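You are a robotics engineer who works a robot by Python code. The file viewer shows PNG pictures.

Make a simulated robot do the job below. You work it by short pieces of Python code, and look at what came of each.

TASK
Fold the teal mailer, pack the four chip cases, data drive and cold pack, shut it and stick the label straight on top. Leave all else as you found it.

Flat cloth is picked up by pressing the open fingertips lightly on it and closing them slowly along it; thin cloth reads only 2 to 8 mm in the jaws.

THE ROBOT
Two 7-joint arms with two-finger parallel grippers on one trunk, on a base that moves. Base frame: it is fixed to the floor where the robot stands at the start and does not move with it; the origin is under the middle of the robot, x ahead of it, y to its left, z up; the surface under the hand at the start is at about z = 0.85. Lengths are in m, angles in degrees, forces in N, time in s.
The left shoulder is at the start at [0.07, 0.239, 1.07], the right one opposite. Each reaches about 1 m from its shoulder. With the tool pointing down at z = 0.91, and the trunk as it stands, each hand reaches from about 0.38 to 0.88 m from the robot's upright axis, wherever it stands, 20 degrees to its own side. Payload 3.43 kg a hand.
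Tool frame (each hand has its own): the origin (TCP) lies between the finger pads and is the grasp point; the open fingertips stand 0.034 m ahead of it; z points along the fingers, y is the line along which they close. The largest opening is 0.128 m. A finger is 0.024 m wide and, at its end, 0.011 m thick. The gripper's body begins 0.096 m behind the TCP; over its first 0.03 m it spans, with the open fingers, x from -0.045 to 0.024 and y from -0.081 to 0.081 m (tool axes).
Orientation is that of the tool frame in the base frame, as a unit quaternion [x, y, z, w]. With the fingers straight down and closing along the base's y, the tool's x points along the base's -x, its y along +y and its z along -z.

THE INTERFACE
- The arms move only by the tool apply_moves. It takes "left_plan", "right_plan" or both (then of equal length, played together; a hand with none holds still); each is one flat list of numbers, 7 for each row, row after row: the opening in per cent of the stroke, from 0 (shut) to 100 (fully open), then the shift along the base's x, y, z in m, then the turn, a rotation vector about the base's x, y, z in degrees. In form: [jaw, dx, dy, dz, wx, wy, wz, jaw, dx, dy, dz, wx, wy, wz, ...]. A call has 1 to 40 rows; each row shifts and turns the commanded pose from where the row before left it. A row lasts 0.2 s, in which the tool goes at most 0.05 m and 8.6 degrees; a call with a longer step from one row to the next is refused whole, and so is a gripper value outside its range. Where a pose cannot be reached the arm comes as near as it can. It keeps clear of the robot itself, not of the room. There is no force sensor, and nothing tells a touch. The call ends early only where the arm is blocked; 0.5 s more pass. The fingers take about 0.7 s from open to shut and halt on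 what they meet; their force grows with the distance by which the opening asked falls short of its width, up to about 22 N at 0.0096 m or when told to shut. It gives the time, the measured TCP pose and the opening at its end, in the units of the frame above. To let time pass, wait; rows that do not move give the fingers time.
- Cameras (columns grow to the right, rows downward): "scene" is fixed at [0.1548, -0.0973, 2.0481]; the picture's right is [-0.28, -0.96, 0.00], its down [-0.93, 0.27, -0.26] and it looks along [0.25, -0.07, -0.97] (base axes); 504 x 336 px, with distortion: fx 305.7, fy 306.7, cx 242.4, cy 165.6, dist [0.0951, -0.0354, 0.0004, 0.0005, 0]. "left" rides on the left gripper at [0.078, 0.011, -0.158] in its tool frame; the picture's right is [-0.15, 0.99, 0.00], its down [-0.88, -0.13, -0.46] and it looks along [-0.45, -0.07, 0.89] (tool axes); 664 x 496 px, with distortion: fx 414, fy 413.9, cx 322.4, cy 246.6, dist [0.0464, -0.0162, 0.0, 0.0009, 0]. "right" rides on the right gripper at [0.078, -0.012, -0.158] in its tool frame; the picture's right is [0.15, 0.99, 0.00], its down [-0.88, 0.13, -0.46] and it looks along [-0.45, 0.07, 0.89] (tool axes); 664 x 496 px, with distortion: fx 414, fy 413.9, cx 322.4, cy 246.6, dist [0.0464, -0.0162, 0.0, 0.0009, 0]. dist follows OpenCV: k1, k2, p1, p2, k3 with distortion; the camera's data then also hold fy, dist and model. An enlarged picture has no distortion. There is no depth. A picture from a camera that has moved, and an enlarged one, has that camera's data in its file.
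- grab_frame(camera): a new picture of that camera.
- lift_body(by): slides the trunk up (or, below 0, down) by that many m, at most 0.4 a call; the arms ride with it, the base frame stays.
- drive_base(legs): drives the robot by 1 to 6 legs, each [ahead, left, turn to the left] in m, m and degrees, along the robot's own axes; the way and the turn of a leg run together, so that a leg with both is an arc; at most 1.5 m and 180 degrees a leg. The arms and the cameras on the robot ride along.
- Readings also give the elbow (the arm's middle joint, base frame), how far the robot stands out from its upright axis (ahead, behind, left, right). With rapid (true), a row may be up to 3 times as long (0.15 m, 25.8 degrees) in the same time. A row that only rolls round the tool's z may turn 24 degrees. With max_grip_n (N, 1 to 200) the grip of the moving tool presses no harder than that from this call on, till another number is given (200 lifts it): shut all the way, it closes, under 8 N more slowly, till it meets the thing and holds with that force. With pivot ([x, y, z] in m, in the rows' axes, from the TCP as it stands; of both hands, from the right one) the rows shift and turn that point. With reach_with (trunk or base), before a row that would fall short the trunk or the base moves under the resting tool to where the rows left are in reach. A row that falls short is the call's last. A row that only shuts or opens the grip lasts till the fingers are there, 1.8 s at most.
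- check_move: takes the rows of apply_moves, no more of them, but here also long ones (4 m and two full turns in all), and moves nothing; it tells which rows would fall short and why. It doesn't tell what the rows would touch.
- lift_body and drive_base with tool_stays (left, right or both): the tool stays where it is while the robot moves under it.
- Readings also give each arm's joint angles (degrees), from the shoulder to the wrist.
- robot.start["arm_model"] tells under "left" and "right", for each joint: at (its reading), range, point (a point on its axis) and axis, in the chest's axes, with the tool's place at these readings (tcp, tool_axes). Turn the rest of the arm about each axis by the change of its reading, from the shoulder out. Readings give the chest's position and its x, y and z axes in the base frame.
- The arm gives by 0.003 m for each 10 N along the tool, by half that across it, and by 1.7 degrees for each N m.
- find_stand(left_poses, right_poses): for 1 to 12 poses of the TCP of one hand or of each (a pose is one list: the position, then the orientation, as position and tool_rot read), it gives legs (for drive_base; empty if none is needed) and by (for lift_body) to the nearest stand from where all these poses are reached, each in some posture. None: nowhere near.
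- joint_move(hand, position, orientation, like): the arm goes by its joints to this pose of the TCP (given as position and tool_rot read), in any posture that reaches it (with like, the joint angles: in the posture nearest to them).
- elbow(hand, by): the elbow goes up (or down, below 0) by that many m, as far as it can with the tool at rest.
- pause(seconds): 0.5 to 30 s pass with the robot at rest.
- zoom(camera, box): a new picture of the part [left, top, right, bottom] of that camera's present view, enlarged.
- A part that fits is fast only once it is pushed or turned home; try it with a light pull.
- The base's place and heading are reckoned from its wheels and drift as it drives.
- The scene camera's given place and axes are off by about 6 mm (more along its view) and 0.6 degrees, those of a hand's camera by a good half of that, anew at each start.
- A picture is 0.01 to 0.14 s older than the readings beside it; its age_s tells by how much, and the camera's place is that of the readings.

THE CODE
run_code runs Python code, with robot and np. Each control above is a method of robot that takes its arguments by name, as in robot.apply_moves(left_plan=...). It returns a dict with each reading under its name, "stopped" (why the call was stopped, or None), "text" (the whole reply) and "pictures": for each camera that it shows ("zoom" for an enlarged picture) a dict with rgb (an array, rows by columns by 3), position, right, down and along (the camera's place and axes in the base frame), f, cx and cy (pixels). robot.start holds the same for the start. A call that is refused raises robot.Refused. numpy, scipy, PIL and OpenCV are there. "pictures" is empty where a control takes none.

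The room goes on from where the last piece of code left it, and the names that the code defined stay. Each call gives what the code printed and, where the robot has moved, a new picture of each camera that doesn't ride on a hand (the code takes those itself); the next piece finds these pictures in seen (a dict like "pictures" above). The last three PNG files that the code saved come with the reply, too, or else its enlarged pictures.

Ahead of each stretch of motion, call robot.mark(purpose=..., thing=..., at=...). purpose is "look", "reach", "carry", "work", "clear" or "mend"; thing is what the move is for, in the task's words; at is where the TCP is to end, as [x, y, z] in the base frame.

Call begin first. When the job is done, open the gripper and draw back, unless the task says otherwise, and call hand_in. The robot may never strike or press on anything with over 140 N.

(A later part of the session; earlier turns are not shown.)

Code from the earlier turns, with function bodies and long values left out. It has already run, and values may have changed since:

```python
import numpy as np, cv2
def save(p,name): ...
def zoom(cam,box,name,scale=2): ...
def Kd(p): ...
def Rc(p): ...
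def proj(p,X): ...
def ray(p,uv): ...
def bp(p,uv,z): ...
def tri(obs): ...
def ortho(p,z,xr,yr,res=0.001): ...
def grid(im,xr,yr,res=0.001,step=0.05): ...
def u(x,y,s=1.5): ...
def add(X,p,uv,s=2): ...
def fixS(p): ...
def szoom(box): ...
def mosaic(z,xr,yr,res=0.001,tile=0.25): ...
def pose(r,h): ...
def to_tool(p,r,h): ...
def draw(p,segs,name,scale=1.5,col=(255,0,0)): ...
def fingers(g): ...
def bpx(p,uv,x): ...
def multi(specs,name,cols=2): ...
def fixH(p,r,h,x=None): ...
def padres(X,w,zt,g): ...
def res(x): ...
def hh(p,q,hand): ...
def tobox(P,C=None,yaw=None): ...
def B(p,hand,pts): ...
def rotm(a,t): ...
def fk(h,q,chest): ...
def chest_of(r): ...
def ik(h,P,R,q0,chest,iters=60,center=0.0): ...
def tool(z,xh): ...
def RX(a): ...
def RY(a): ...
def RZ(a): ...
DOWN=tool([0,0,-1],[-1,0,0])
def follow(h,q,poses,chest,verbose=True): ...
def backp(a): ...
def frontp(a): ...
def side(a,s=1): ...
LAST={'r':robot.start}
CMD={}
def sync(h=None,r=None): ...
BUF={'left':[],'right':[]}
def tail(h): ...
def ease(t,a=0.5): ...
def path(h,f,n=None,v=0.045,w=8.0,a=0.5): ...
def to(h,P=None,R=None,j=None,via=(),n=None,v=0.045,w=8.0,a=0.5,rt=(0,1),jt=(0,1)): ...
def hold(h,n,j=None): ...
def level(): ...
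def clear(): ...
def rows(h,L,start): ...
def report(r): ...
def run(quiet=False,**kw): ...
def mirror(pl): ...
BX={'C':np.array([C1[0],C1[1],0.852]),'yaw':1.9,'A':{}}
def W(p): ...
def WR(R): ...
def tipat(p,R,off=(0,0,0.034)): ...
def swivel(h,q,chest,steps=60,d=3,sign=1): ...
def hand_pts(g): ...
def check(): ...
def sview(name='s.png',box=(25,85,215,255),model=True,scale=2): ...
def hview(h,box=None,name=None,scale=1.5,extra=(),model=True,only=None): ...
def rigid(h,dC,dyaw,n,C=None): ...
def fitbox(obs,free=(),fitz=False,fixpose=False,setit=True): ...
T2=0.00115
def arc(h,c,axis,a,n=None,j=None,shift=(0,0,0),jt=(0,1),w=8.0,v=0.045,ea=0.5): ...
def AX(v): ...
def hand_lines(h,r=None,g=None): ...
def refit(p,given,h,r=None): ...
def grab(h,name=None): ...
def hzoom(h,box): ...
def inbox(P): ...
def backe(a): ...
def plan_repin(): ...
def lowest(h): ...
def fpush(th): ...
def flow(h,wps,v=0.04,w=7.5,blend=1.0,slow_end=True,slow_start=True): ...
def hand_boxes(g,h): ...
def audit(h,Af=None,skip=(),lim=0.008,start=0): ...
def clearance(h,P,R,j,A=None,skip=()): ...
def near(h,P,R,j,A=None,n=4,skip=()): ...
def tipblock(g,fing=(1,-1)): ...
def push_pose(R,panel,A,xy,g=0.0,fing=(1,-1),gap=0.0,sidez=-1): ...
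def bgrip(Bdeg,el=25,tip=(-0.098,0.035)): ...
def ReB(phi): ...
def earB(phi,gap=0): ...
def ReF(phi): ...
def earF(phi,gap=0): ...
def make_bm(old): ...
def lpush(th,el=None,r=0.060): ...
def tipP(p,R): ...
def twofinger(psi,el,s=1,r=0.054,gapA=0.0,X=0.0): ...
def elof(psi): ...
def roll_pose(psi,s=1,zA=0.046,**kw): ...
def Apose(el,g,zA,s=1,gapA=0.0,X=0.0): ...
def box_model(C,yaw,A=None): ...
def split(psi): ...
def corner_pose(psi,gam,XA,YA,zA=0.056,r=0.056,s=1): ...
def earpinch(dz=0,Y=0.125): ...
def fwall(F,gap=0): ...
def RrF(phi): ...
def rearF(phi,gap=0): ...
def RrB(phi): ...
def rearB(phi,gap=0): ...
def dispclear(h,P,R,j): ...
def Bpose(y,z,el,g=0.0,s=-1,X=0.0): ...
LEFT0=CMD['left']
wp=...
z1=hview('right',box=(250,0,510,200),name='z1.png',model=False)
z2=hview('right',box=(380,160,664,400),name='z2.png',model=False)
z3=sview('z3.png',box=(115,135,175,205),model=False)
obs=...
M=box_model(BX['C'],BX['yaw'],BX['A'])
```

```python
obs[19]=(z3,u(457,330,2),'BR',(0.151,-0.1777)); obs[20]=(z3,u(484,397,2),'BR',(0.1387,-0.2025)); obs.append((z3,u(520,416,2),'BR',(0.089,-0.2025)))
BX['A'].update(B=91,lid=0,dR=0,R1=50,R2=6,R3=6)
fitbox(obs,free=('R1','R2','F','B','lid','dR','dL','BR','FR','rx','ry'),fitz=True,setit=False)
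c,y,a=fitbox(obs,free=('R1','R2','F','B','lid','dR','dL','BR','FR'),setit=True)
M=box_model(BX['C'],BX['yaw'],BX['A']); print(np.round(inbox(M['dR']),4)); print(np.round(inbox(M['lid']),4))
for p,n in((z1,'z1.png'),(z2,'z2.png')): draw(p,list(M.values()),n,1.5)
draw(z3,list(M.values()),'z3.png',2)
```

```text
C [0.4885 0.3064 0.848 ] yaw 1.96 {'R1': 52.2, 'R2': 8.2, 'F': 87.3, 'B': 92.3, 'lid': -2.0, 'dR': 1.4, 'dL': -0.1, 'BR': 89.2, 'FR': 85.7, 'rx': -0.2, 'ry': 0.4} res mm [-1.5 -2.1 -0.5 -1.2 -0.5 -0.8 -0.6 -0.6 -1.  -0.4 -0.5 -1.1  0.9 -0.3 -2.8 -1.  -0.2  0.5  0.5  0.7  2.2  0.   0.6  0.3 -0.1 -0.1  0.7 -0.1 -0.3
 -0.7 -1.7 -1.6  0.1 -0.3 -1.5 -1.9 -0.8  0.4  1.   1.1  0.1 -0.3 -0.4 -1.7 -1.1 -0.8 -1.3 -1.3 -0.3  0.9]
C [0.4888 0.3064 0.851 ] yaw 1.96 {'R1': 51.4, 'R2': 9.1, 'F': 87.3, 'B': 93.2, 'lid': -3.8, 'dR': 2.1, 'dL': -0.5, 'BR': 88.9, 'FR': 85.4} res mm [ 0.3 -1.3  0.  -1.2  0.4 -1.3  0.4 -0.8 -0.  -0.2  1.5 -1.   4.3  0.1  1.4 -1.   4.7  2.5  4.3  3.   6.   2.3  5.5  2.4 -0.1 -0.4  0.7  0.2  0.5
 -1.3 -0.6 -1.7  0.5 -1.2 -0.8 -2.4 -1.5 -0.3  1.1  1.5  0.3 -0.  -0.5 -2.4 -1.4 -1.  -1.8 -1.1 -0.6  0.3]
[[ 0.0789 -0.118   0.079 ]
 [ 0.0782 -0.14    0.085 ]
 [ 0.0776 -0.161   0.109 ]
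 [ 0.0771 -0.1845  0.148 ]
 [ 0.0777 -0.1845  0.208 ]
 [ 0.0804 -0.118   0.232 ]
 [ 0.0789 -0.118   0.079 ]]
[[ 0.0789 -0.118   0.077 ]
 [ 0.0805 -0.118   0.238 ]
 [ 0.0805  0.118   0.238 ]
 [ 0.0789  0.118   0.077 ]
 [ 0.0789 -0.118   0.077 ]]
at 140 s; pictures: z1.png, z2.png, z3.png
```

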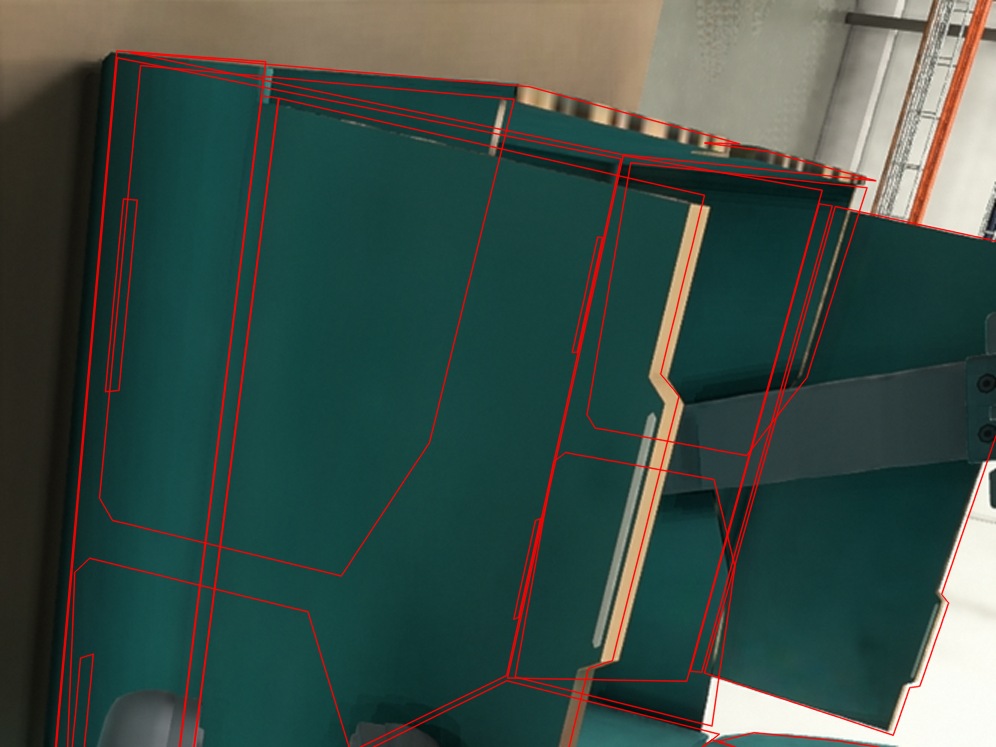

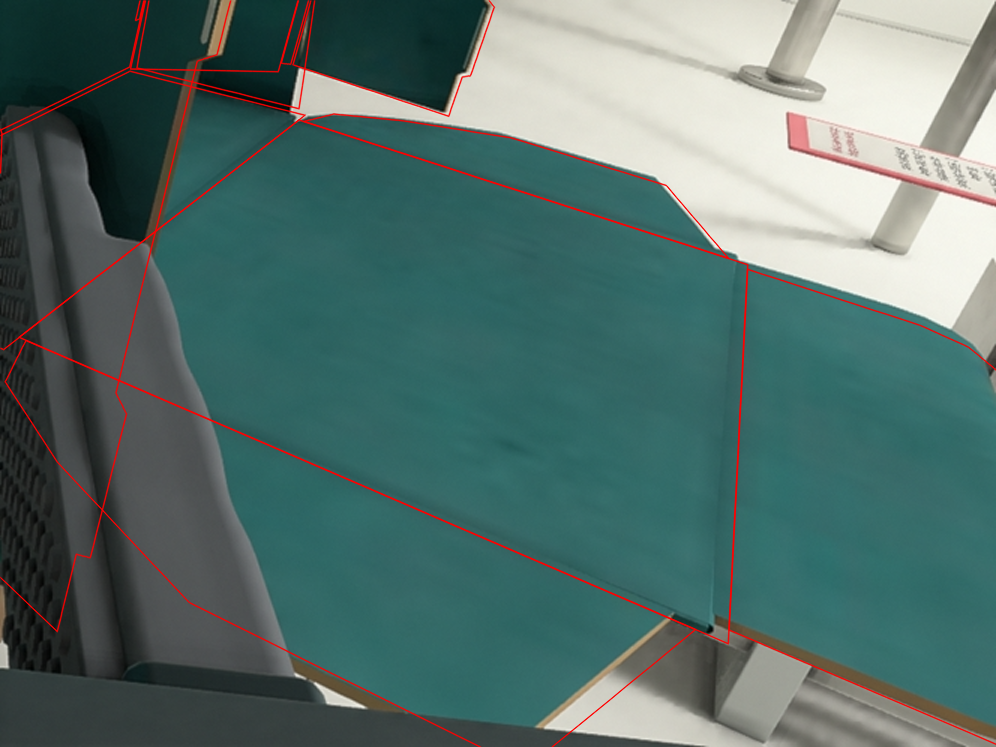

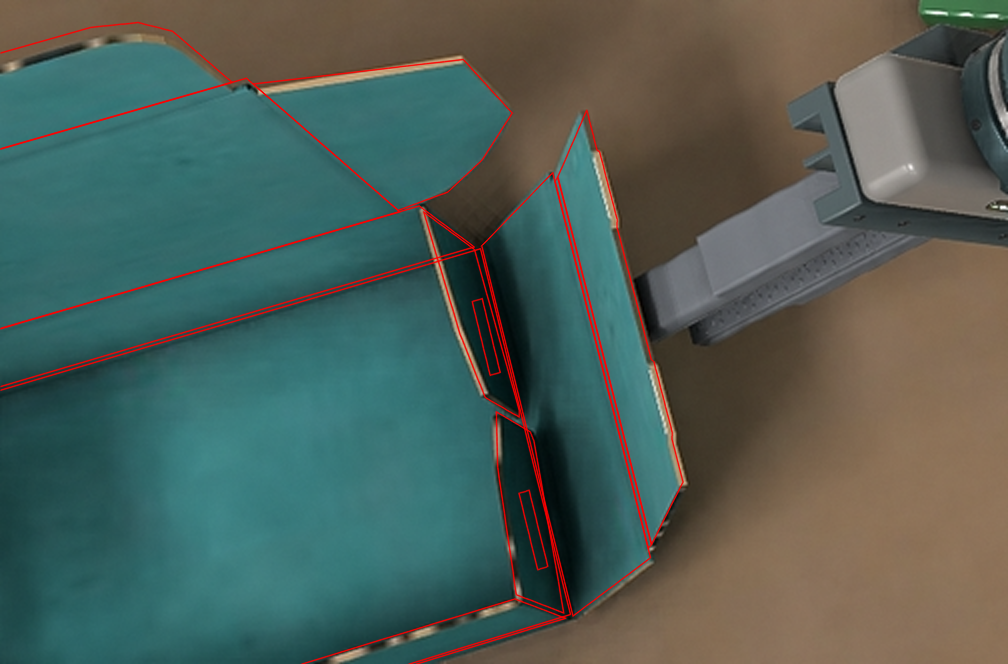

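```python
c,y,a=fitbox(obs,free=('R1','R2','F','B','lid','dR','dL','BR','FR','rx','ry'),fitz=True,setit=False)
a.update(rx=0,ry=0); BX.update(C=np.array([c[0],c[1]-0.0005,0.8505]),yaw=y,A=a)
clear()
wp=[Bpose(0.05,0.115,25,0.045)+(2,),Bpose(0.03,0.119,22,0.06)+(1.5,)]
flow('right',wp,blend=1.0)
assert check()
robot.mark(purpose="work",thing="teal mailer: right side wall",at=[float(v) for v in wp[-1][0]])
run()
BX['A'].update(R1=72,R2=7,R3=7)
pr=hview('right',name='r.png',extra=hand_lines('right'),only=('R1','R3','dR','lid'))
z3=sview('z3.png',box=(115,135,175,205),model=False)
```

```text
C [0.4885 0.3064 0.848 ] yaw 1.96 {'R1': 52.2, 'R2': 8.2, 'F': 87.3, 'B': 92.3, 'lid': -2.0, 'dR': 1.4, 'dL': -0.1, 'BR': 89.2, 'FR': 85.7, 'rx': -0.2, 'ry': 0.4} res mm [-1.5 -2.1 -0.5 -1.2 -0.5 -0.8 -0.6 -0.6 -1.  -0.4 -0.5 -1.1  0.9 -0.3 -2.8 -1.  -0.2  0.5  0.5  0.7  2.2  0.   0.6  0.3 -0.1 -0.1  0.7 -0.1 -0.3
 -0.7 -1.7 -1.6  0.1 -0.3 -1.5 -1.9 -0.8  0.4  1.   1.1  0.1 -0.3 -0.4 -1.7 -1.1 -0.8 -1.3 -1.3 -0.3  0.9]
5 rows; every row is in reach
left pos [0.4784 0.4269 0.8958] err mm [ 2.7 -0.3  4.1] rot err [ 0.1 -0.4  0.2] open 0.0027 q [79.5, 34.7, -93.0, 121.9, 57.7, -86.9, 90.3] elb [0.3509, 0.759, 1.1433]
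right pos [0.4961 0.1055 0.9561] err mm [0.8 0.3 1.7] rot err [0.1 0.2 0.2] open 0.0597 q [53.4, 56.2, -62.1, 94.9, -44.0, 59.6, -168.8] elb [0.2075, -0.2773, 1.0699]
t 141.1 stopped None
at 141 s; pictures: scene, r.png, z3.png
```

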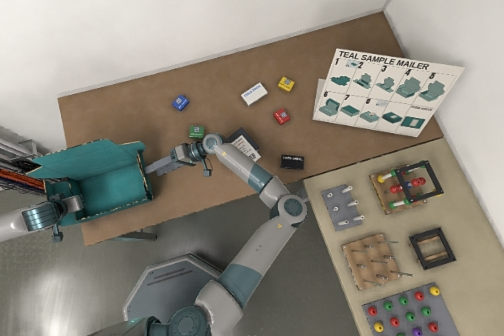

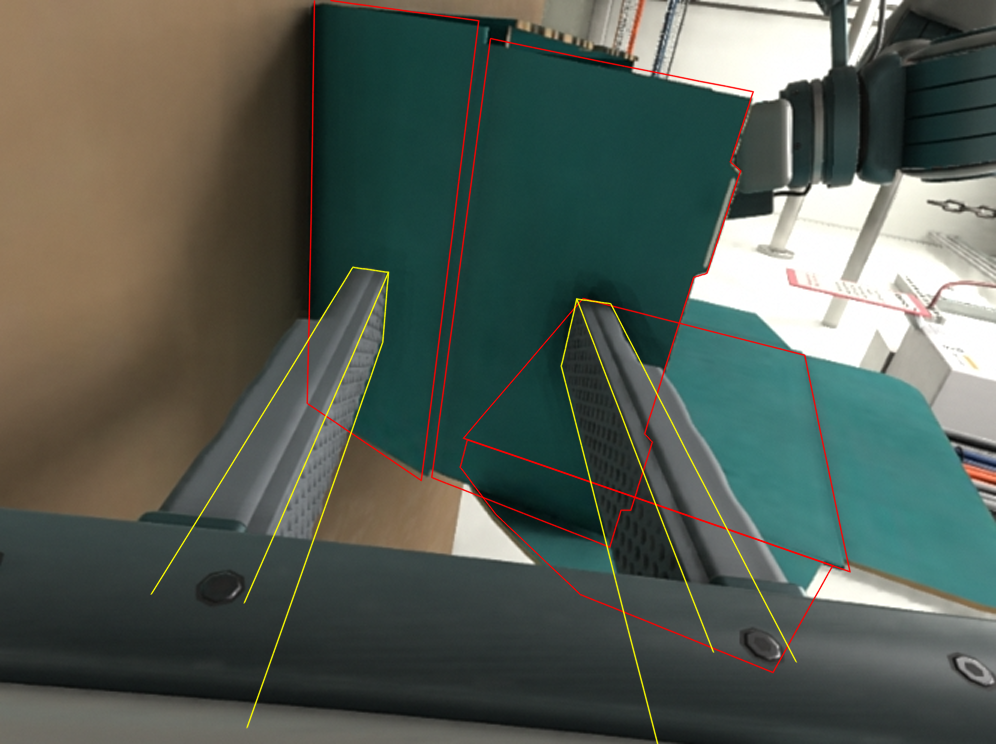

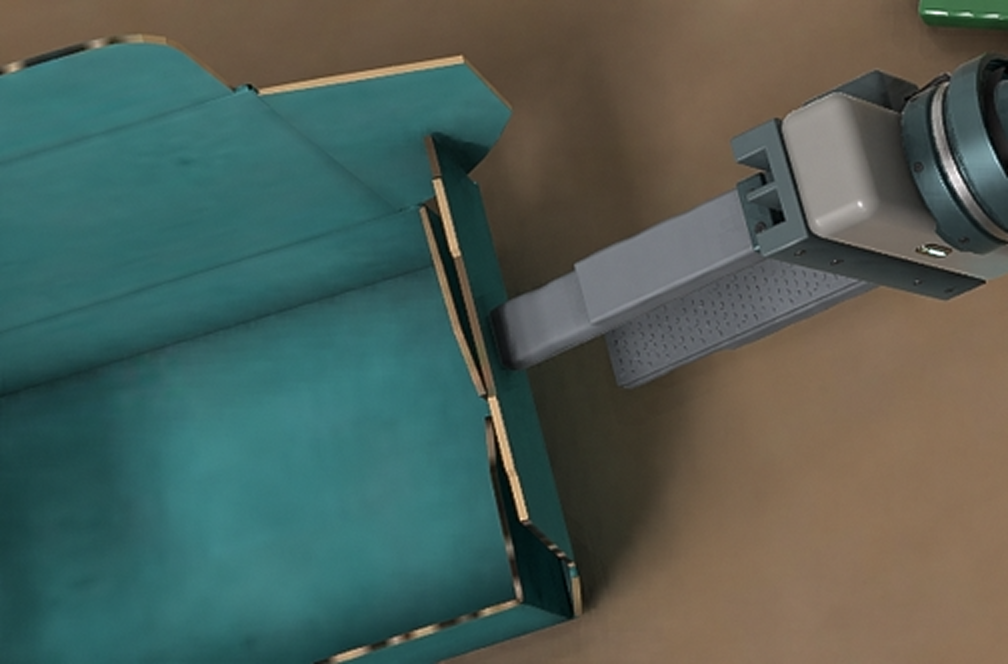

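```python
clear()
wp=[Bpose(0.0,0.121,20,0.074)+(2,)]+[roll_pose(p,-1,gapA=0.0005)+(1.5,) for p in (35,50,70,90,105)]
for P,R,j,n in wp:
    A_=inbox(P+R.apply([0,-j*0.00064,0.034])); B_=inbox(P+R.apply([0,j*0.00064,0.034])); print(np.round(A_,3),np.round(B_,3),round(j*1.28,1),round(np.degrees(np.arcsin(-R.apply([0,0,1])[2])),1))
flow('right',wp,blend=1.0)
ok=check()
audit('right',Af=lambda i:dict(R1=90,R2=90,R3=90),skip=('R1','R2','R3'),lim=0.012)
```

```text
[ 0.    -0.153  0.051] [ 0.    -0.128  0.121] 74.0 20.0
[ 0.    -0.13   0.046] [ 0.    -0.099  0.126] 85.7 21.2
[-0.    -0.13   0.046] [-0.    -0.088  0.117] 82.7 30.7
[ 0.    -0.13   0.046] [ 0.    -0.077  0.102] 76.7 43.6
[ 0.    -0.13   0.046] [ 0.    -0.072  0.083] 68.8 57.3
[ 0.    -0.13   0.046] [ 0.    -0.072  0.069] 61.7 68.3
12 rows; every row is in reach
3 [ 0.    -0.151  0.098] [(1.5, ('FR', 'finger-1')), (6.2, ('BR', 'finger-1'))]
4 [ 0.    -0.143  0.099] [(-2.5, ('FR', 'finger-1')), (1.0, ('BR', 'finger-1'))]
5 [-0.    -0.138  0.099] [(-2.2, ('FR', 'finger-1')), (1.1, ('BR', 'finger-1'))]
6 [-0.    -0.132  0.098] [(-1.8, ('FR', 'finger-1')), (1.1, ('BR', 'finger-1'))]
7 [ 0.    -0.127  0.097] [(-2.2, ('FR', 'finger-1')), (1.1, ('BR', 'finger-1'))]
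8 [ 0.    -0.123  0.095] [(-2.3, ('FR', 'finger-1')), (1.2, ('BR', 'finger-1'))]
9 [ 0.    -0.119  0.093] [(-2.7, ('FR', 'finger-1')), (1.1, ('BR', 'finger-1'))]
10 [ 0.    -0.115  0.09 ] [(-2.9, ('FR', 'finger-1')), (1.1, ('BR', 'finger-1'))]
11 [ 0.    -0.114  0.089] [(-2.8, ('FR', 'finger-1')), (1.0, ('BR', 'finger-1'))]
at 141 s; pictures: scene
```

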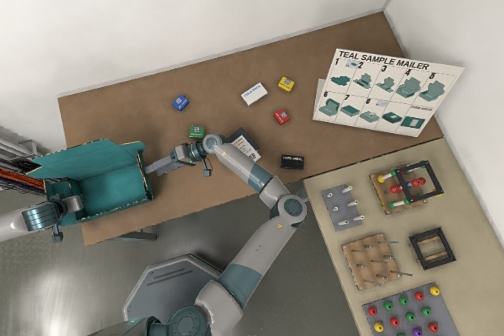

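```python
clear()
flow('right',wp[:-1],blend=1.0)
assert check()
robot.mark(purpose="work",thing="teal mailer: right side wall",at=[float(v) for v in wp[-2][0]])
run()
BX['A'].update(R1=90,R2=45,R3=45,FR=90,BR=90)
pr=hview('right',name='r.png',extra=hand_lines('right'),only=('R1','R2','R3','F','B'))
z3=sview('z3.png',box=(105,135,165,205),model=False)
```

```text
10 rows; every row is in reach
left pos [0.4772 0.4268 0.8934] err mm [ 1.5 -0.4  1.7] rot err [ 0.1 -0.5  0.2] open 0.0027 q [79.5, 34.8, -93.1, 122.1, 57.7, -86.9, 90.3] elb [0.3509, 0.759, 1.1433]
right pos [0.4927 0.1862 0.9457] err mm [ 0.1 -0.6  2. ] rot err [-0.   0.2 -0.1] open 0.0683 q [77.2, 45.6, -82.2, 107.0, -80.8, 63.5, -125.3] elb [0.2992, -0.2175, 1.1444]
t 143.5 stopped None
at 144 s; pictures: scene, r.png, z3.png
```

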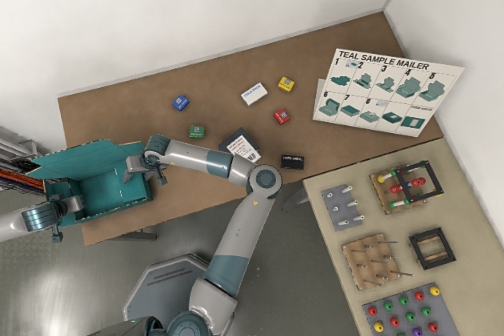

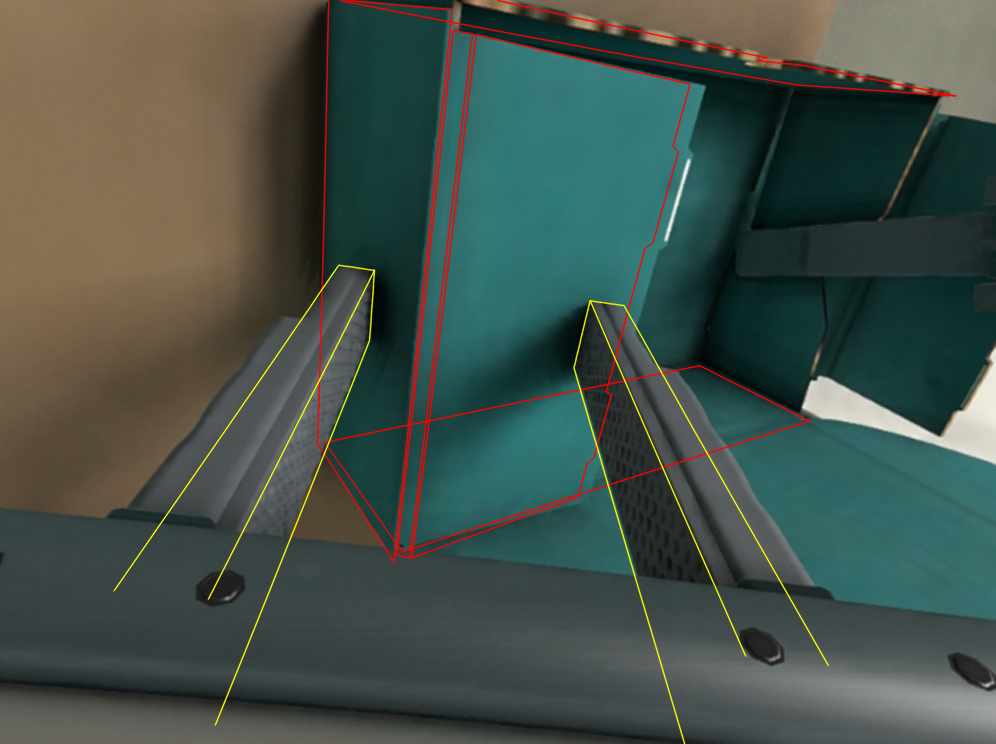

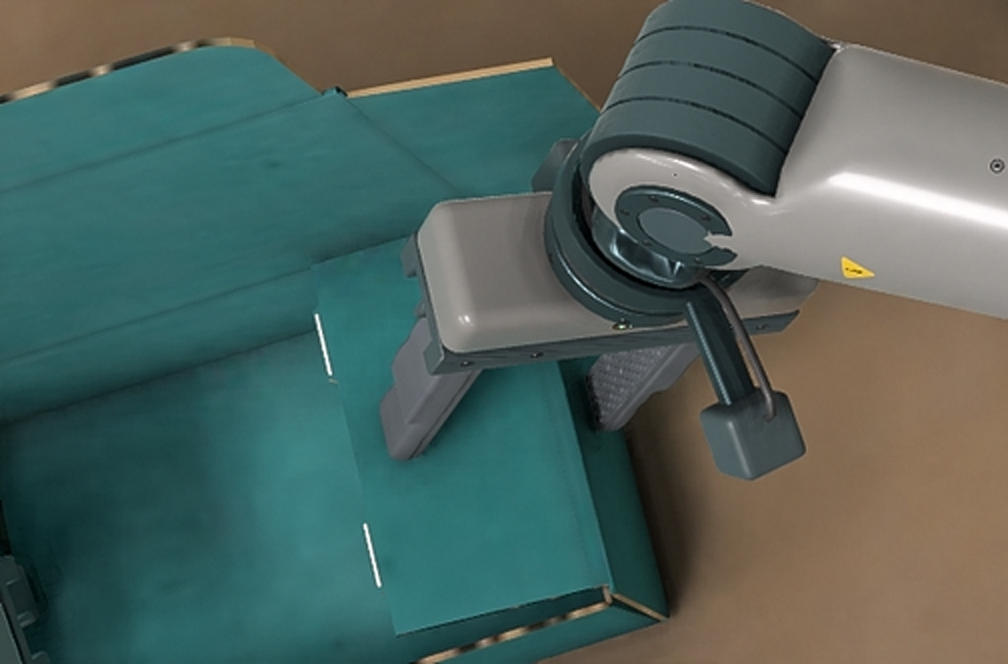

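```python
clear()
wp=[roll_pose(p,-1,gapA=0.0005)+(1.5,) for p in (107,123,140)]
for P,R,j,n in wp+[roll_pose(p,-1,gapA=0.0005)+(1.5,) for p in (160,170,180)]:
    A_=inbox(P+R.apply([0,-j*0.00064,0.034])); B_=inbox(P+R.apply([0,j*0.00064,0.034])); print(np.round(A_,3),np.round(B_,3),round(j*1.28,1),round(np.degrees(np.arcsin(-R.apply([0,0,1])[2])),1))
flow('right',wp,blend=1.0)
assert check()
audit('right',Af=lambda i:dict(R1=90,R2=90,R3=90),skip=('R1','R2','R3','FR','BR'),lim=0.015)
PL=CMD['left'][0]; print('hand gap',min(np.linalg.norm((P-R.apply([0,0,0.13]))-(PL-CMD['left'][1].apply([0,0,0.13]))) for P,R,j in BUF['right']))
robot.mark(purpose="work",thing="teal mailer: right side wall",at=[float(v) for v in wp[-1][0]])
run()
BX['A'].update(R2=70,R3=70)
pr=hview('right',name='r.png',extra=hand_lines('right'),only=('R1','R2','R3','F','B','slotR0','slotR1'))
z3=sview('z3.png',box=(105,135,165,205),model=False)
```

```text
[ 0.    -0.13   0.046] [ 0.    -0.073  0.067] 60.7 69.8
[-0.    -0.13   0.046] [-0.    -0.078  0.053] 52.2 82.8
[ 0.    -0.13   0.039] [-0.    -0.087  0.039] 42.5 90.0
[-0.    -0.13   0.027] [-0.    -0.102  0.027] 27.4 90.0
[ 0.    -0.13   0.022] [ 0.    -0.111  0.022] 18.3 90.0
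[ 0.   -0.13  0.02] [ 0.    -0.121  0.02 ] 8.5 90.0
6 rows; every row is in reach
hand gap 0.23967201153678658
left pos [0.4776 0.4296 0.8944] err mm [1.9 2.4 2.7] rot err [ 0.1 -0.5  0.2] open 0.0027 q [79.5, 34.8, -93.1, 122.0, 57.6, -86.9, 90.3] elb [0.3509, 0.759, 1.1433]
right pos [0.4936 0.1994 0.9275] err mm [1.4 1.9 3.9] rot err [-0.   0.1 -0.1] open 0.0433 q [88.4, 29.4, -95.2, 104.7, -93.1, 84.5, -106.4] elb [0.3718, -0.1161, 1.1993]
t 145.3 stopped None
at 145 s; pictures: scene, r.png, z3.png
```

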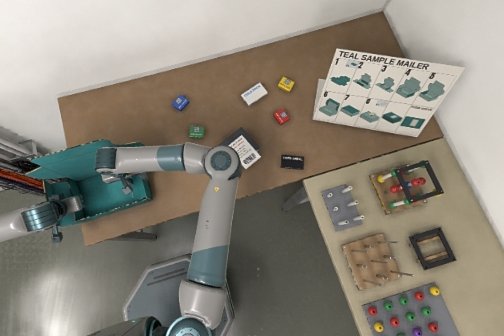

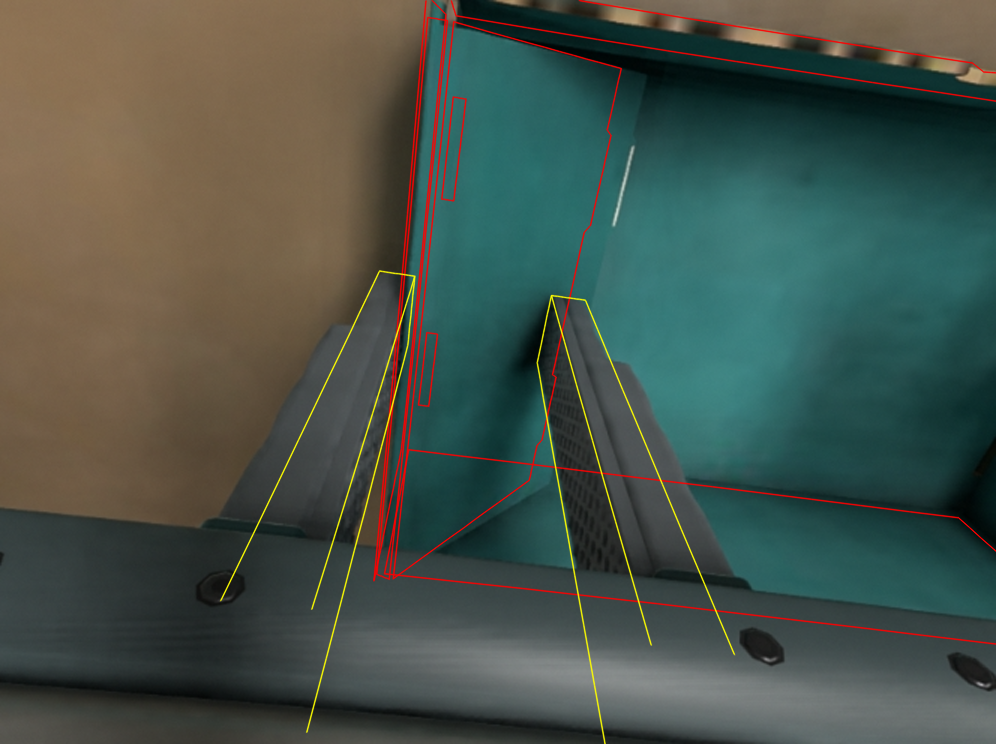

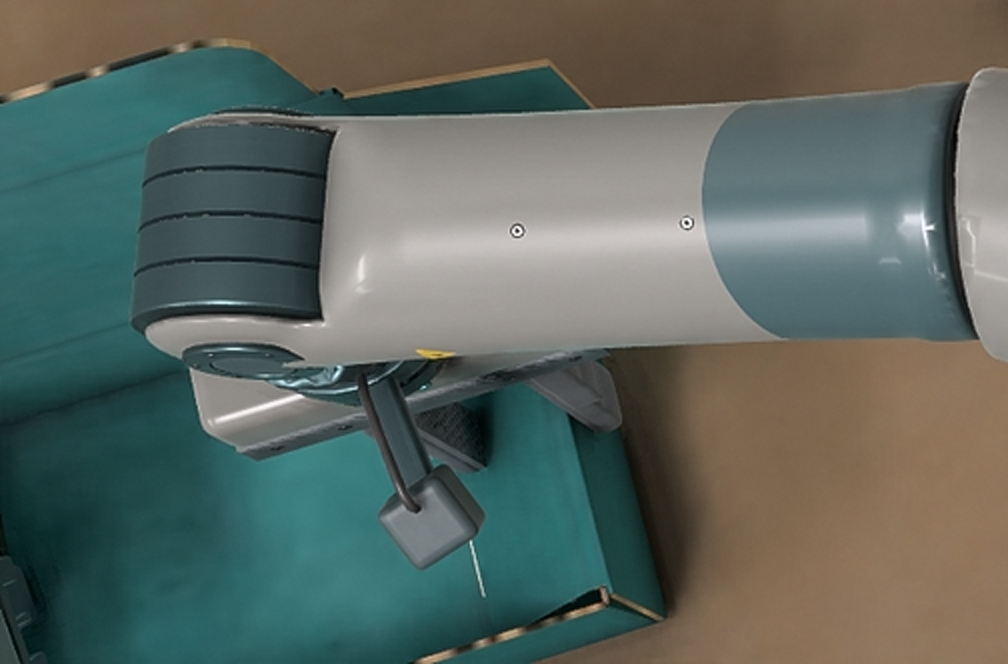

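```python
clear()
RV=WR(DOWN)
def sq(g,z,s=-1,X=0.0,yc=None):
    return W([X,s*((0.130-g/2) if yc is None else yc),z+0.034]),RV,g/0.00128
wp=[sq(0.030,0.028)+(1.5,),sq(0.018,0.021)+(1.5,),sq(0.009,0.019)+(2,),sq(0.002,0.019,yc=0.1255)+(1.5,)]
flow('right',wp,blend=1.0); hold('right',1)
assert check()
robot.mark(purpose="work",thing="teal mailer: right side wall",at=[float(v) for v in wp[-1][0]])
r=run(); print(r['text'])
BX['A'].update(R2=90,R3=90)
pr=hview('right',name='r.png',extra=hand_lines('right'),only=('slotR0','slotR1'))
pl=hview('left',name='l.png',model=False)
```

```text
9 rows; every row is in reach
left pos [0.4782 0.4315 0.8946] err mm [2.5 4.3 2.9] rot err [ 0.1 -0.5  0.3] open 0.0027 q [79.4, 34.7, -93.1, 121.7, 57.6, -86.8, 90.2] elb [0.3509, 0.759, 1.1433]
right pos [0.4927 0.1886 0.9169] err mm [-0.1  8.2 13.4] rot err [ 1.4 -0.1  0.3] open 0.0214 q [87.1, 31.5, -95.1, 105.0, -93.8, 82.8, -108.6] elb [0.3677, -0.1313, 1.1905]
t 147.3 stopped None
time: 147.3
left_position: [0.4782, 0.4315, 0.8946]
left_tool_rot: [-0.013, 0.985, 0.003, 0.174]
left_opening: 0.0027
left_joint angles: [79.4, 34.7, -93.1, 121.7, 57.6, -86.8, 90.2]
left_elbow: [0.3509, 0.759, 1.1433]
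right_position: [0.4927, 0.1886, 0.9169]
right_tool_rot: [-0.02, 1.0, 0.012, 0.001]
right_opening: 0.0214
right_joint angles: [87.1, 31.5, -95.1, 105.0, -93.8, 82.8, -108.6]
right_elbow: [0.3677, -0.1313, 1.1905]
right joints allow a turn about the tool's z of: [280.0, -60.0]
trunk travel left (down, up): [-0.692, 0.248]
robot x, y, heading: [-0.0851, 0.3052, 0.1]
stands out: [0.627, 0.299, 0.527, 0.503]
chest position: [-0.0833, 0.3057, 1.2128]
chest axes: [[1.0, 0.0012, -0.0015], [-0.0012, 1.0, -0.0017], [0.0015, 0.0017, 1.0]]
at 147 s; pictures: scene, r.png, l.png
```

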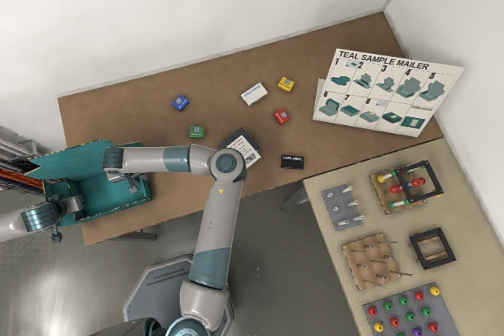

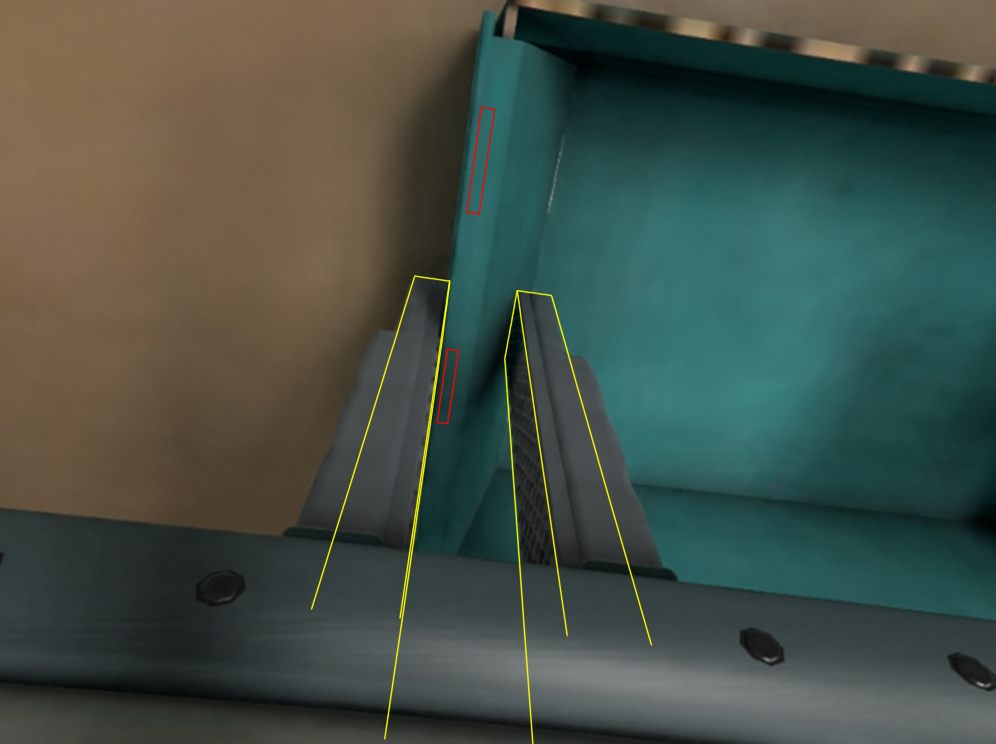

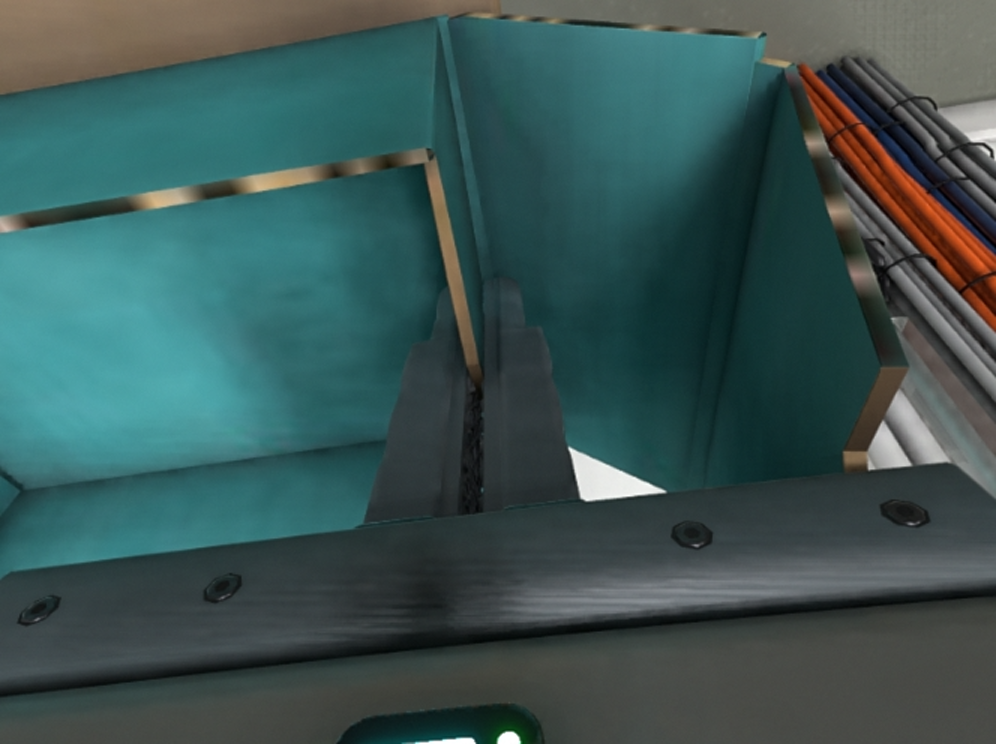

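```python
z1=hview('right',box=(290,0,410,90),name='z1.png',model=False)
z2=hview('right',box=(290,60,450,200),name='z2.png',model=False)
z3=sview('z3.png',box=(125,175,161,205),model=False)
```

```text
at 147 s; pictures: z1.png, z2.png, z3.png
```

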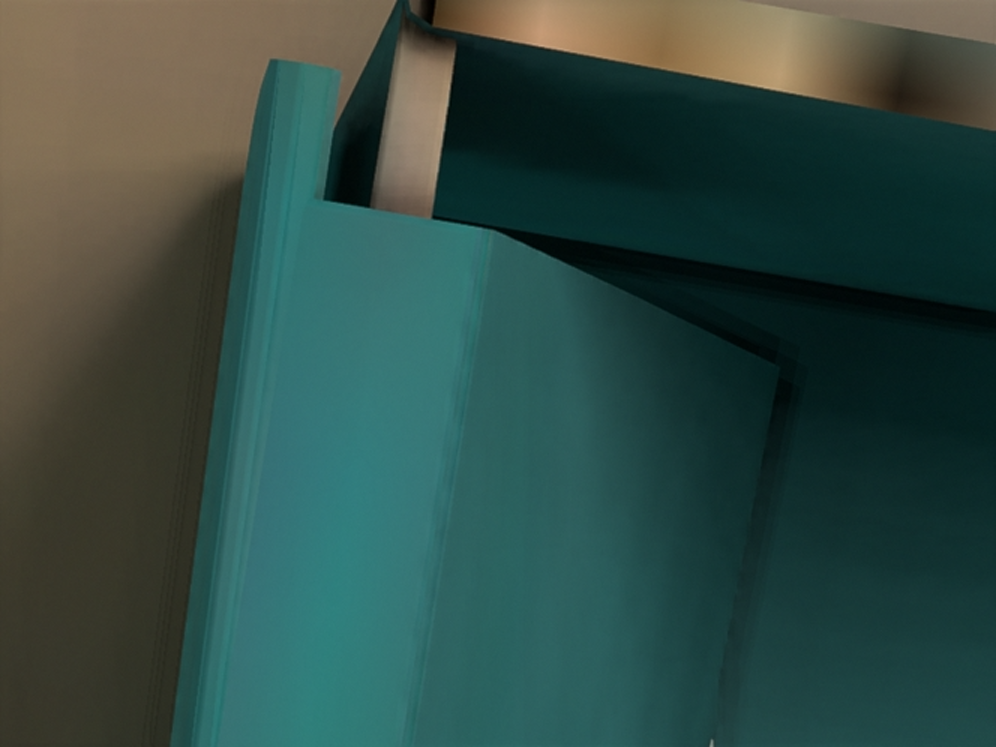

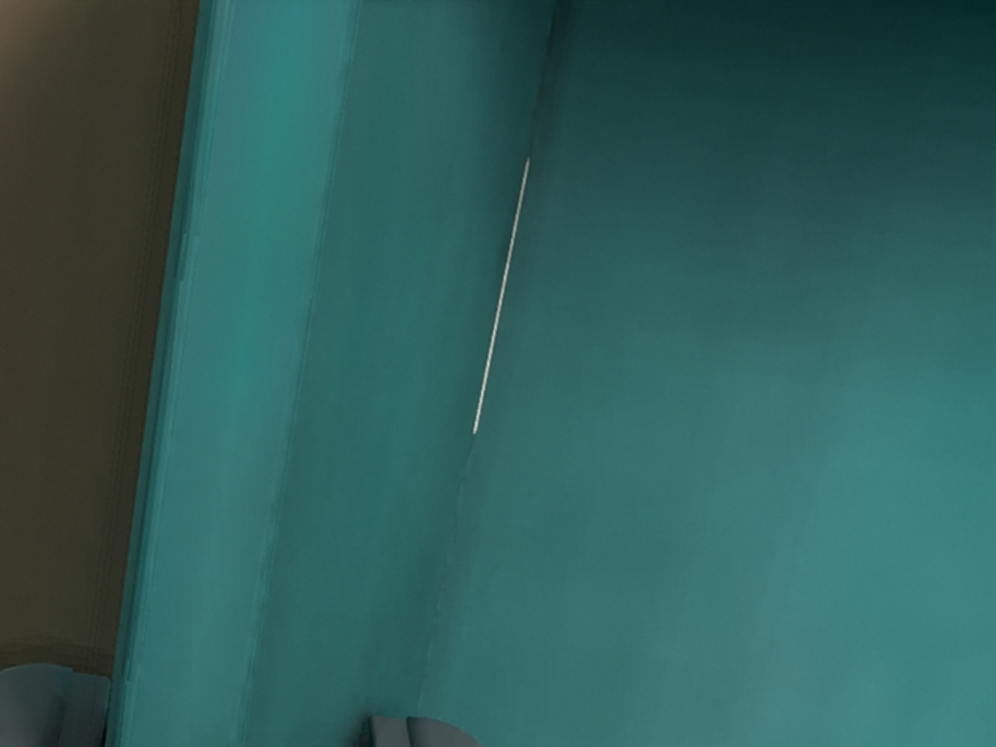

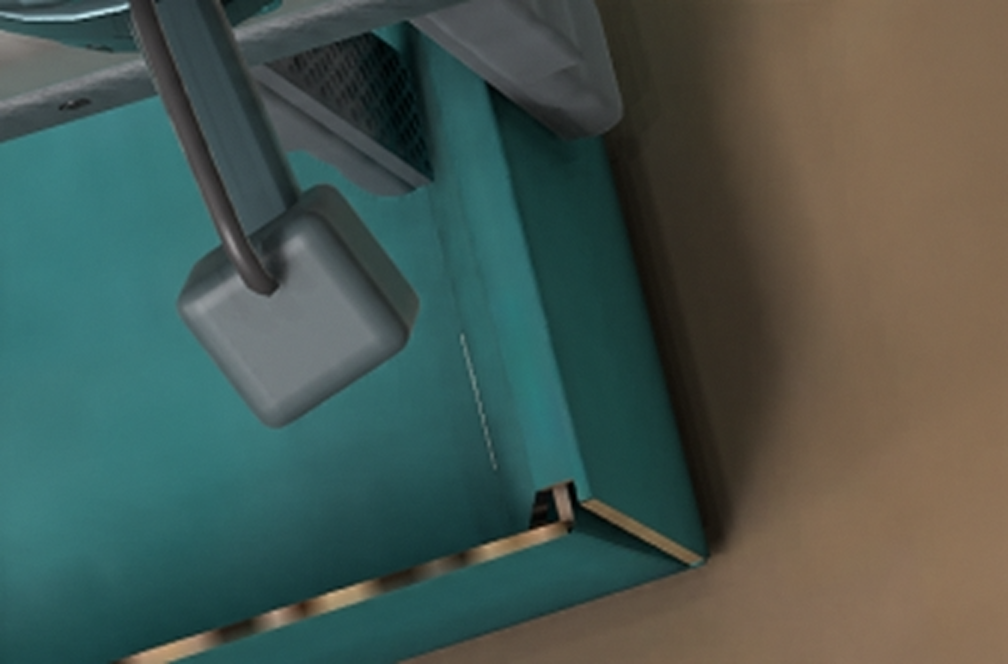

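```python
def tr(a,b):
    r=tri([a,b]); return r
for nm,a,b in [('stripe front',(z2,u(528,158)),(z3,u(495,468,2))),('stripe back',(z2,u(475,433)),(z3,u(462,335,2))),('strip inner',(z1,u(492,229)),(z3,u(537,491,2))),('strip outer',(z1,u(315,199)),(z3,u(574,483,2))),('outer top',(z1,u(275,60)),(z3,u(588,498,2))),('F top',(z1,u(435,10)),(z3,u(568,527,2)))]:
    try:
        r=tri([a,b]); print(nm,r, np.round(inbox(r[0] if isinstance(r,tuple) else r),4))
    except Exception as e: print(nm,e)
```

```text
stripe front (array([0.4363, 0.209 , 0.8478]), [array([ 1.8, -0.7]), array([ 0.6, -0.5])]) [-0.0555 -0.0951 -0.0027]
stripe back (array([0.462 , 0.2103, 0.8468]), [array([ 2.4, -2.8]), array([ 0.4, -1.5])]) [-0.0297 -0.0946 -0.0037]
strip inner (array([0.4136, 0.1844, 0.9199]), [array([ 5.1, -2.5]), array([ 0.7, -0.7])]) [-0.079  -0.1189  0.0694]
strip outer (array([0.4136, 0.1778, 0.9199]), [array([11.4, -7.4]), array([ 1.4, -1.8])]) [-0.0792 -0.1254  0.0694]
outer top (array([0.4096, 0.1754, 0.9233]), [array([10. , -6.3]), array([ 1.2, -1.5])]) [-0.0833 -0.1277  0.0728]
F top (array([0.4068, 0.1809, 0.9179]), [array([ 7.3, -3.6]), array([ 1., -1.])]) [-0.0859 -0.1221  0.0674]
at 147 s; pictures: none, as the robot has not moved
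```

```python
def lean(g,dl,s=-1,X=0.0,zt=0.018,yA=0.1302,zc=0.077):
    # A's inner face touches the outer wall's top edge; hand leans dl degrees inward
    R=WR(side(90+dl,s)); return W([X,s*yA,zc])-R.apply([0,s*g/2,0.034-(zc-zt)]),R,g/0.00128
clear()
Pm,Rm=pose(LAST['r'],'right')
w0=(sq(0.030,0.031)[0],RV,0.030/0.00128,2)
wp=[w0,lean(0.040,6,zt=0.021)+(2,),lean(0.027,4.5,zt=0.021)+(2,),lean(0.016,2,zt=0.021)+(2,),lean(0.009,0,zt=0.021)+(2,),sq(0.002,0.021,yc=0.1257)+(1.5,)]
for P,R,j,n in wp:
    A_=inbox(P+R.apply([0,-j*0.00064,0.034])); B_=inbox(P+R.apply([0,j*0.00064,0.034])); print(np.round(A_,4),np.round(B_,4),round(j*1.28,1))
flow('right',wp,blend=0.8); hold('right',1)
assert check()
robot.mark(purpose="mend",thing="teal mailer: right inner wall tabs",at=[float(v) for v in wp[-1][0]])
r=run(); print(r['text'][:600])
pr=hview('right',name='r.png',extra=hand_lines('right'),only=('slotR0','slotR1'))
z2=hview('right',box=(270,0,470,200),name='z2.png',model=False)
```

```text
[ 0.    -0.13   0.031] [-0.    -0.1    0.031] 30.0
[-0.     -0.1361  0.0213] [-0.     -0.0963  0.0171] 40.0
[ 0.     -0.1346  0.0212] [-0.     -0.1077  0.0191] 27.0
[ 0.     -0.1322  0.021 ] [ 0.     -0.1162  0.0205] 16.0
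[-0.     -0.1302  0.021 ] [-0.     -0.1212  0.021 ] 9.0
[ 0.     -0.1267  0.021 ] [-0.     -0.1247  0.021 ] 2.0
14 rows; every row is in reach
left pos [0.4781 0.4296 0.8948] err mm [2.4 2.4 3.1] rot err [ 0.1 -0.5  0.4] open 0.0027 q [79.5, 34.7, -93.1, 122.0, 57.6, -86.9, 90.4] elb [0.3509, 0.759, 1.1433]
right pos [0.4922 0.1841 0.91  ] err mm [-0.6  3.9  4.5] rot err [0.6 0.  0.2] open 0.0147 q [86.6, 31.5, -95.5, 105.2, -94.7, 83.1, -108.1] elb [0.3655, -0.1312, 1.1863]
t 150.4 stopped None
time: 150.4
left_position: [0.4781, 0.4296, 0.8948]
left_tool_rot: [-0.014, 0.985, 0.003, 0.174]
left_opening: 0.0027
left_joint angles: [79.5, 34.7, -93.1, 122.0, 57.6, -86.9, 90.4]
left_elbow: [0.3509, 0.759, 1.1433]
right_position: [0.4922, 0.1841, 0.91]
right_tool_rot: [-0.019, 1.0, 0.005, 0.0]
right_opening: 0.0147
right_joint angles: [86.6, 31.5, -95.5, 105.2, -94.7, 83.1, -108.1]
right_elbow: [0.3655, -0.1312, 1.1863]
right joints allow a turn about the tool's z of: [280.0, -60.0]
trunk travel left (down, up): [-0.692, 0.248]
robot x, y, heading: [-0.085, 0.3051, 0.1]
stands out: [0.626
at 150 s; pictures: scene, r.png, z2.png
```

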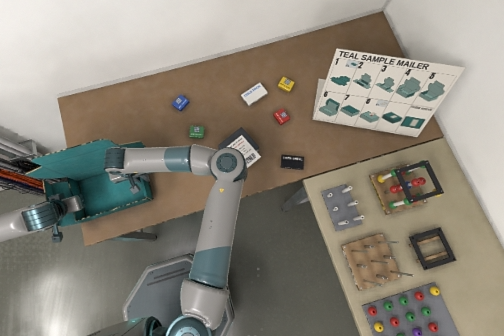

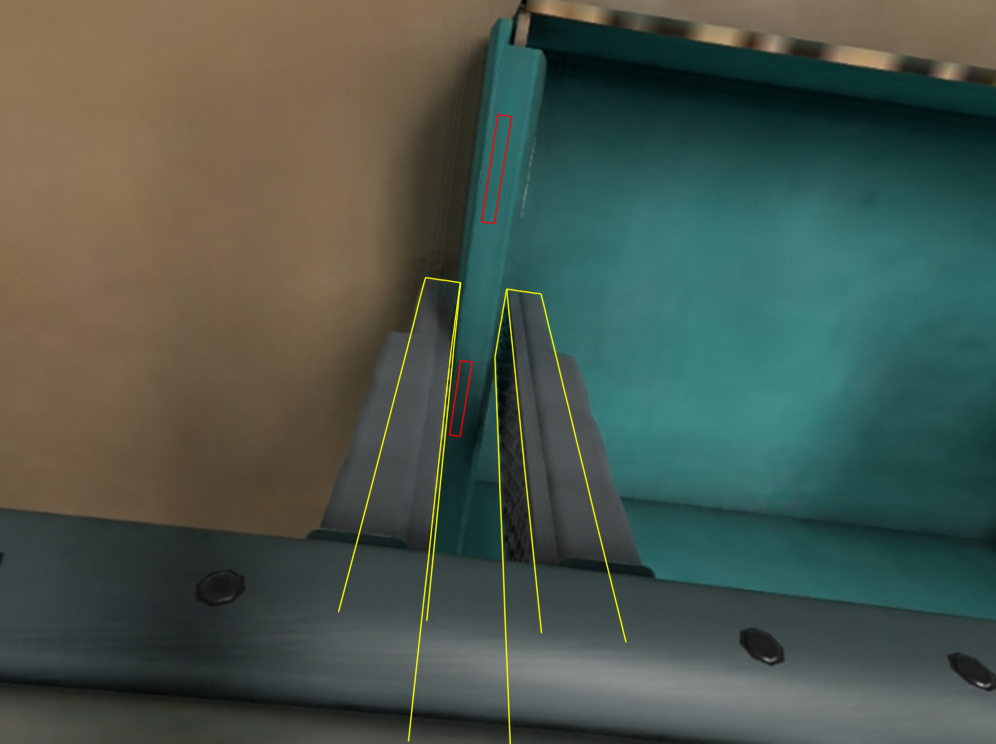

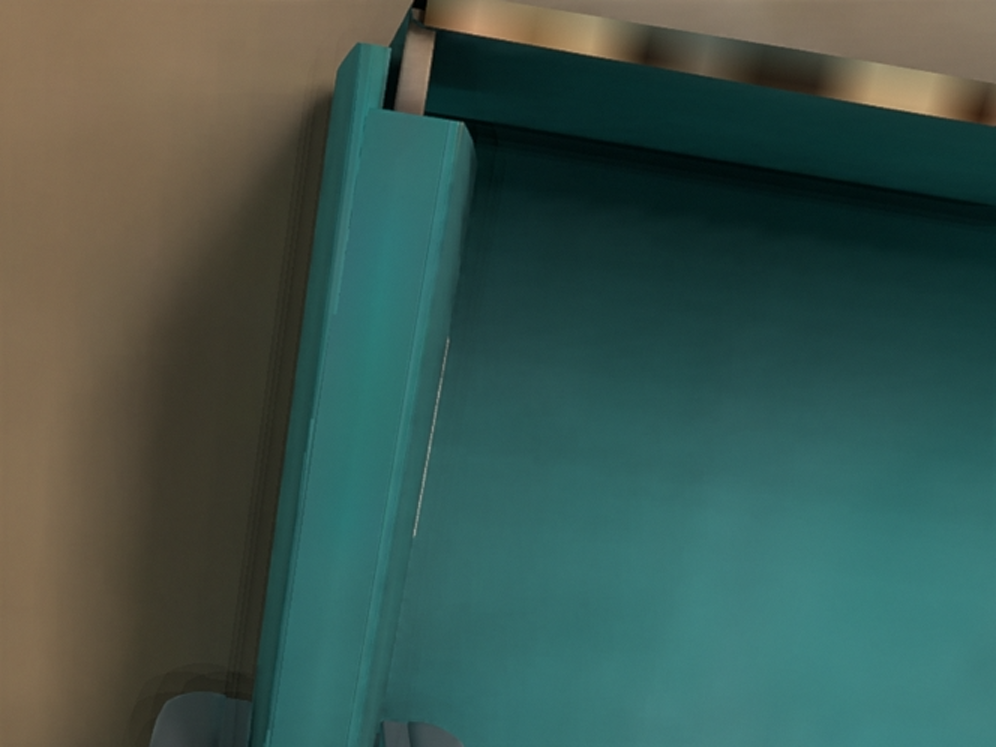

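```python
def atz(p,uv,z): 
    v=ray(p,[uv])[0]; return inbox(p['position']+v*(z+BX['C'][2]-p['position'][2])/v[2])
print('cam',np.round(inbox(z2['position']),4))
for nm,uv,z in [('stripe f',(448,340),0.003),('stripe b',(414,537),0.003),('outer top out',(357,44),0.0775),('outer top in',(390,47),0.078),('outer sil',(335,75),0.076),('strip out',(368,110),0.079),('strip in',(462,123),0.079),('inner bottom',(474,150),0.003),('ear out',(398,90),0.073),('ear in',(427,90),0.073),('F top corner',(425,15),0.076),('sil2',(258,660),0.076),('strip in 2',(352,700),0.079),('inner bottom 2',(385,700),0.003)]:
    print(nm,np.round(atz(z2,u(*uv),z),4))
z1=hview('right',box=(320,0,400,60),name='z1.png',model=False)
z4=hview('right',box=(310,80,400,160),name='z4.png',model=False)
z5=hview('right',box=(280,250,400,380),name='z5.png',model=False)
```

```text
cam [-0.0766 -0.1333  0.2112]
stripe f [-0.055  -0.1112  0.003 ]
stripe b [-0.0301 -0.111   0.003 ]
outer top out [-0.0821 -0.1297  0.0775]
outer top in [-0.0823 -0.1273  0.078 ]
outer sil [-0.0799 -0.131   0.076 ]
strip out [-0.0779 -0.1283  0.079 ]
strip in [-0.0782 -0.1211  0.079 ]
inner bottom [-0.0765 -0.1122  0.003 ]
ear out [-0.0797 -0.1259  0.073 ]
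ear in [-0.0801 -0.1237  0.073 ]
F top corner [-0.0848 -0.125   0.076 ]
sil2 [-0.0336 -0.1306  0.076 ]
strip in 2 [-0.0321 -0.122   0.079 ]
inner bottom 2 [-0.0073 -0.111   0.003 ]
at 150 s; pictures: z1.png, z4.png, z5.png
```

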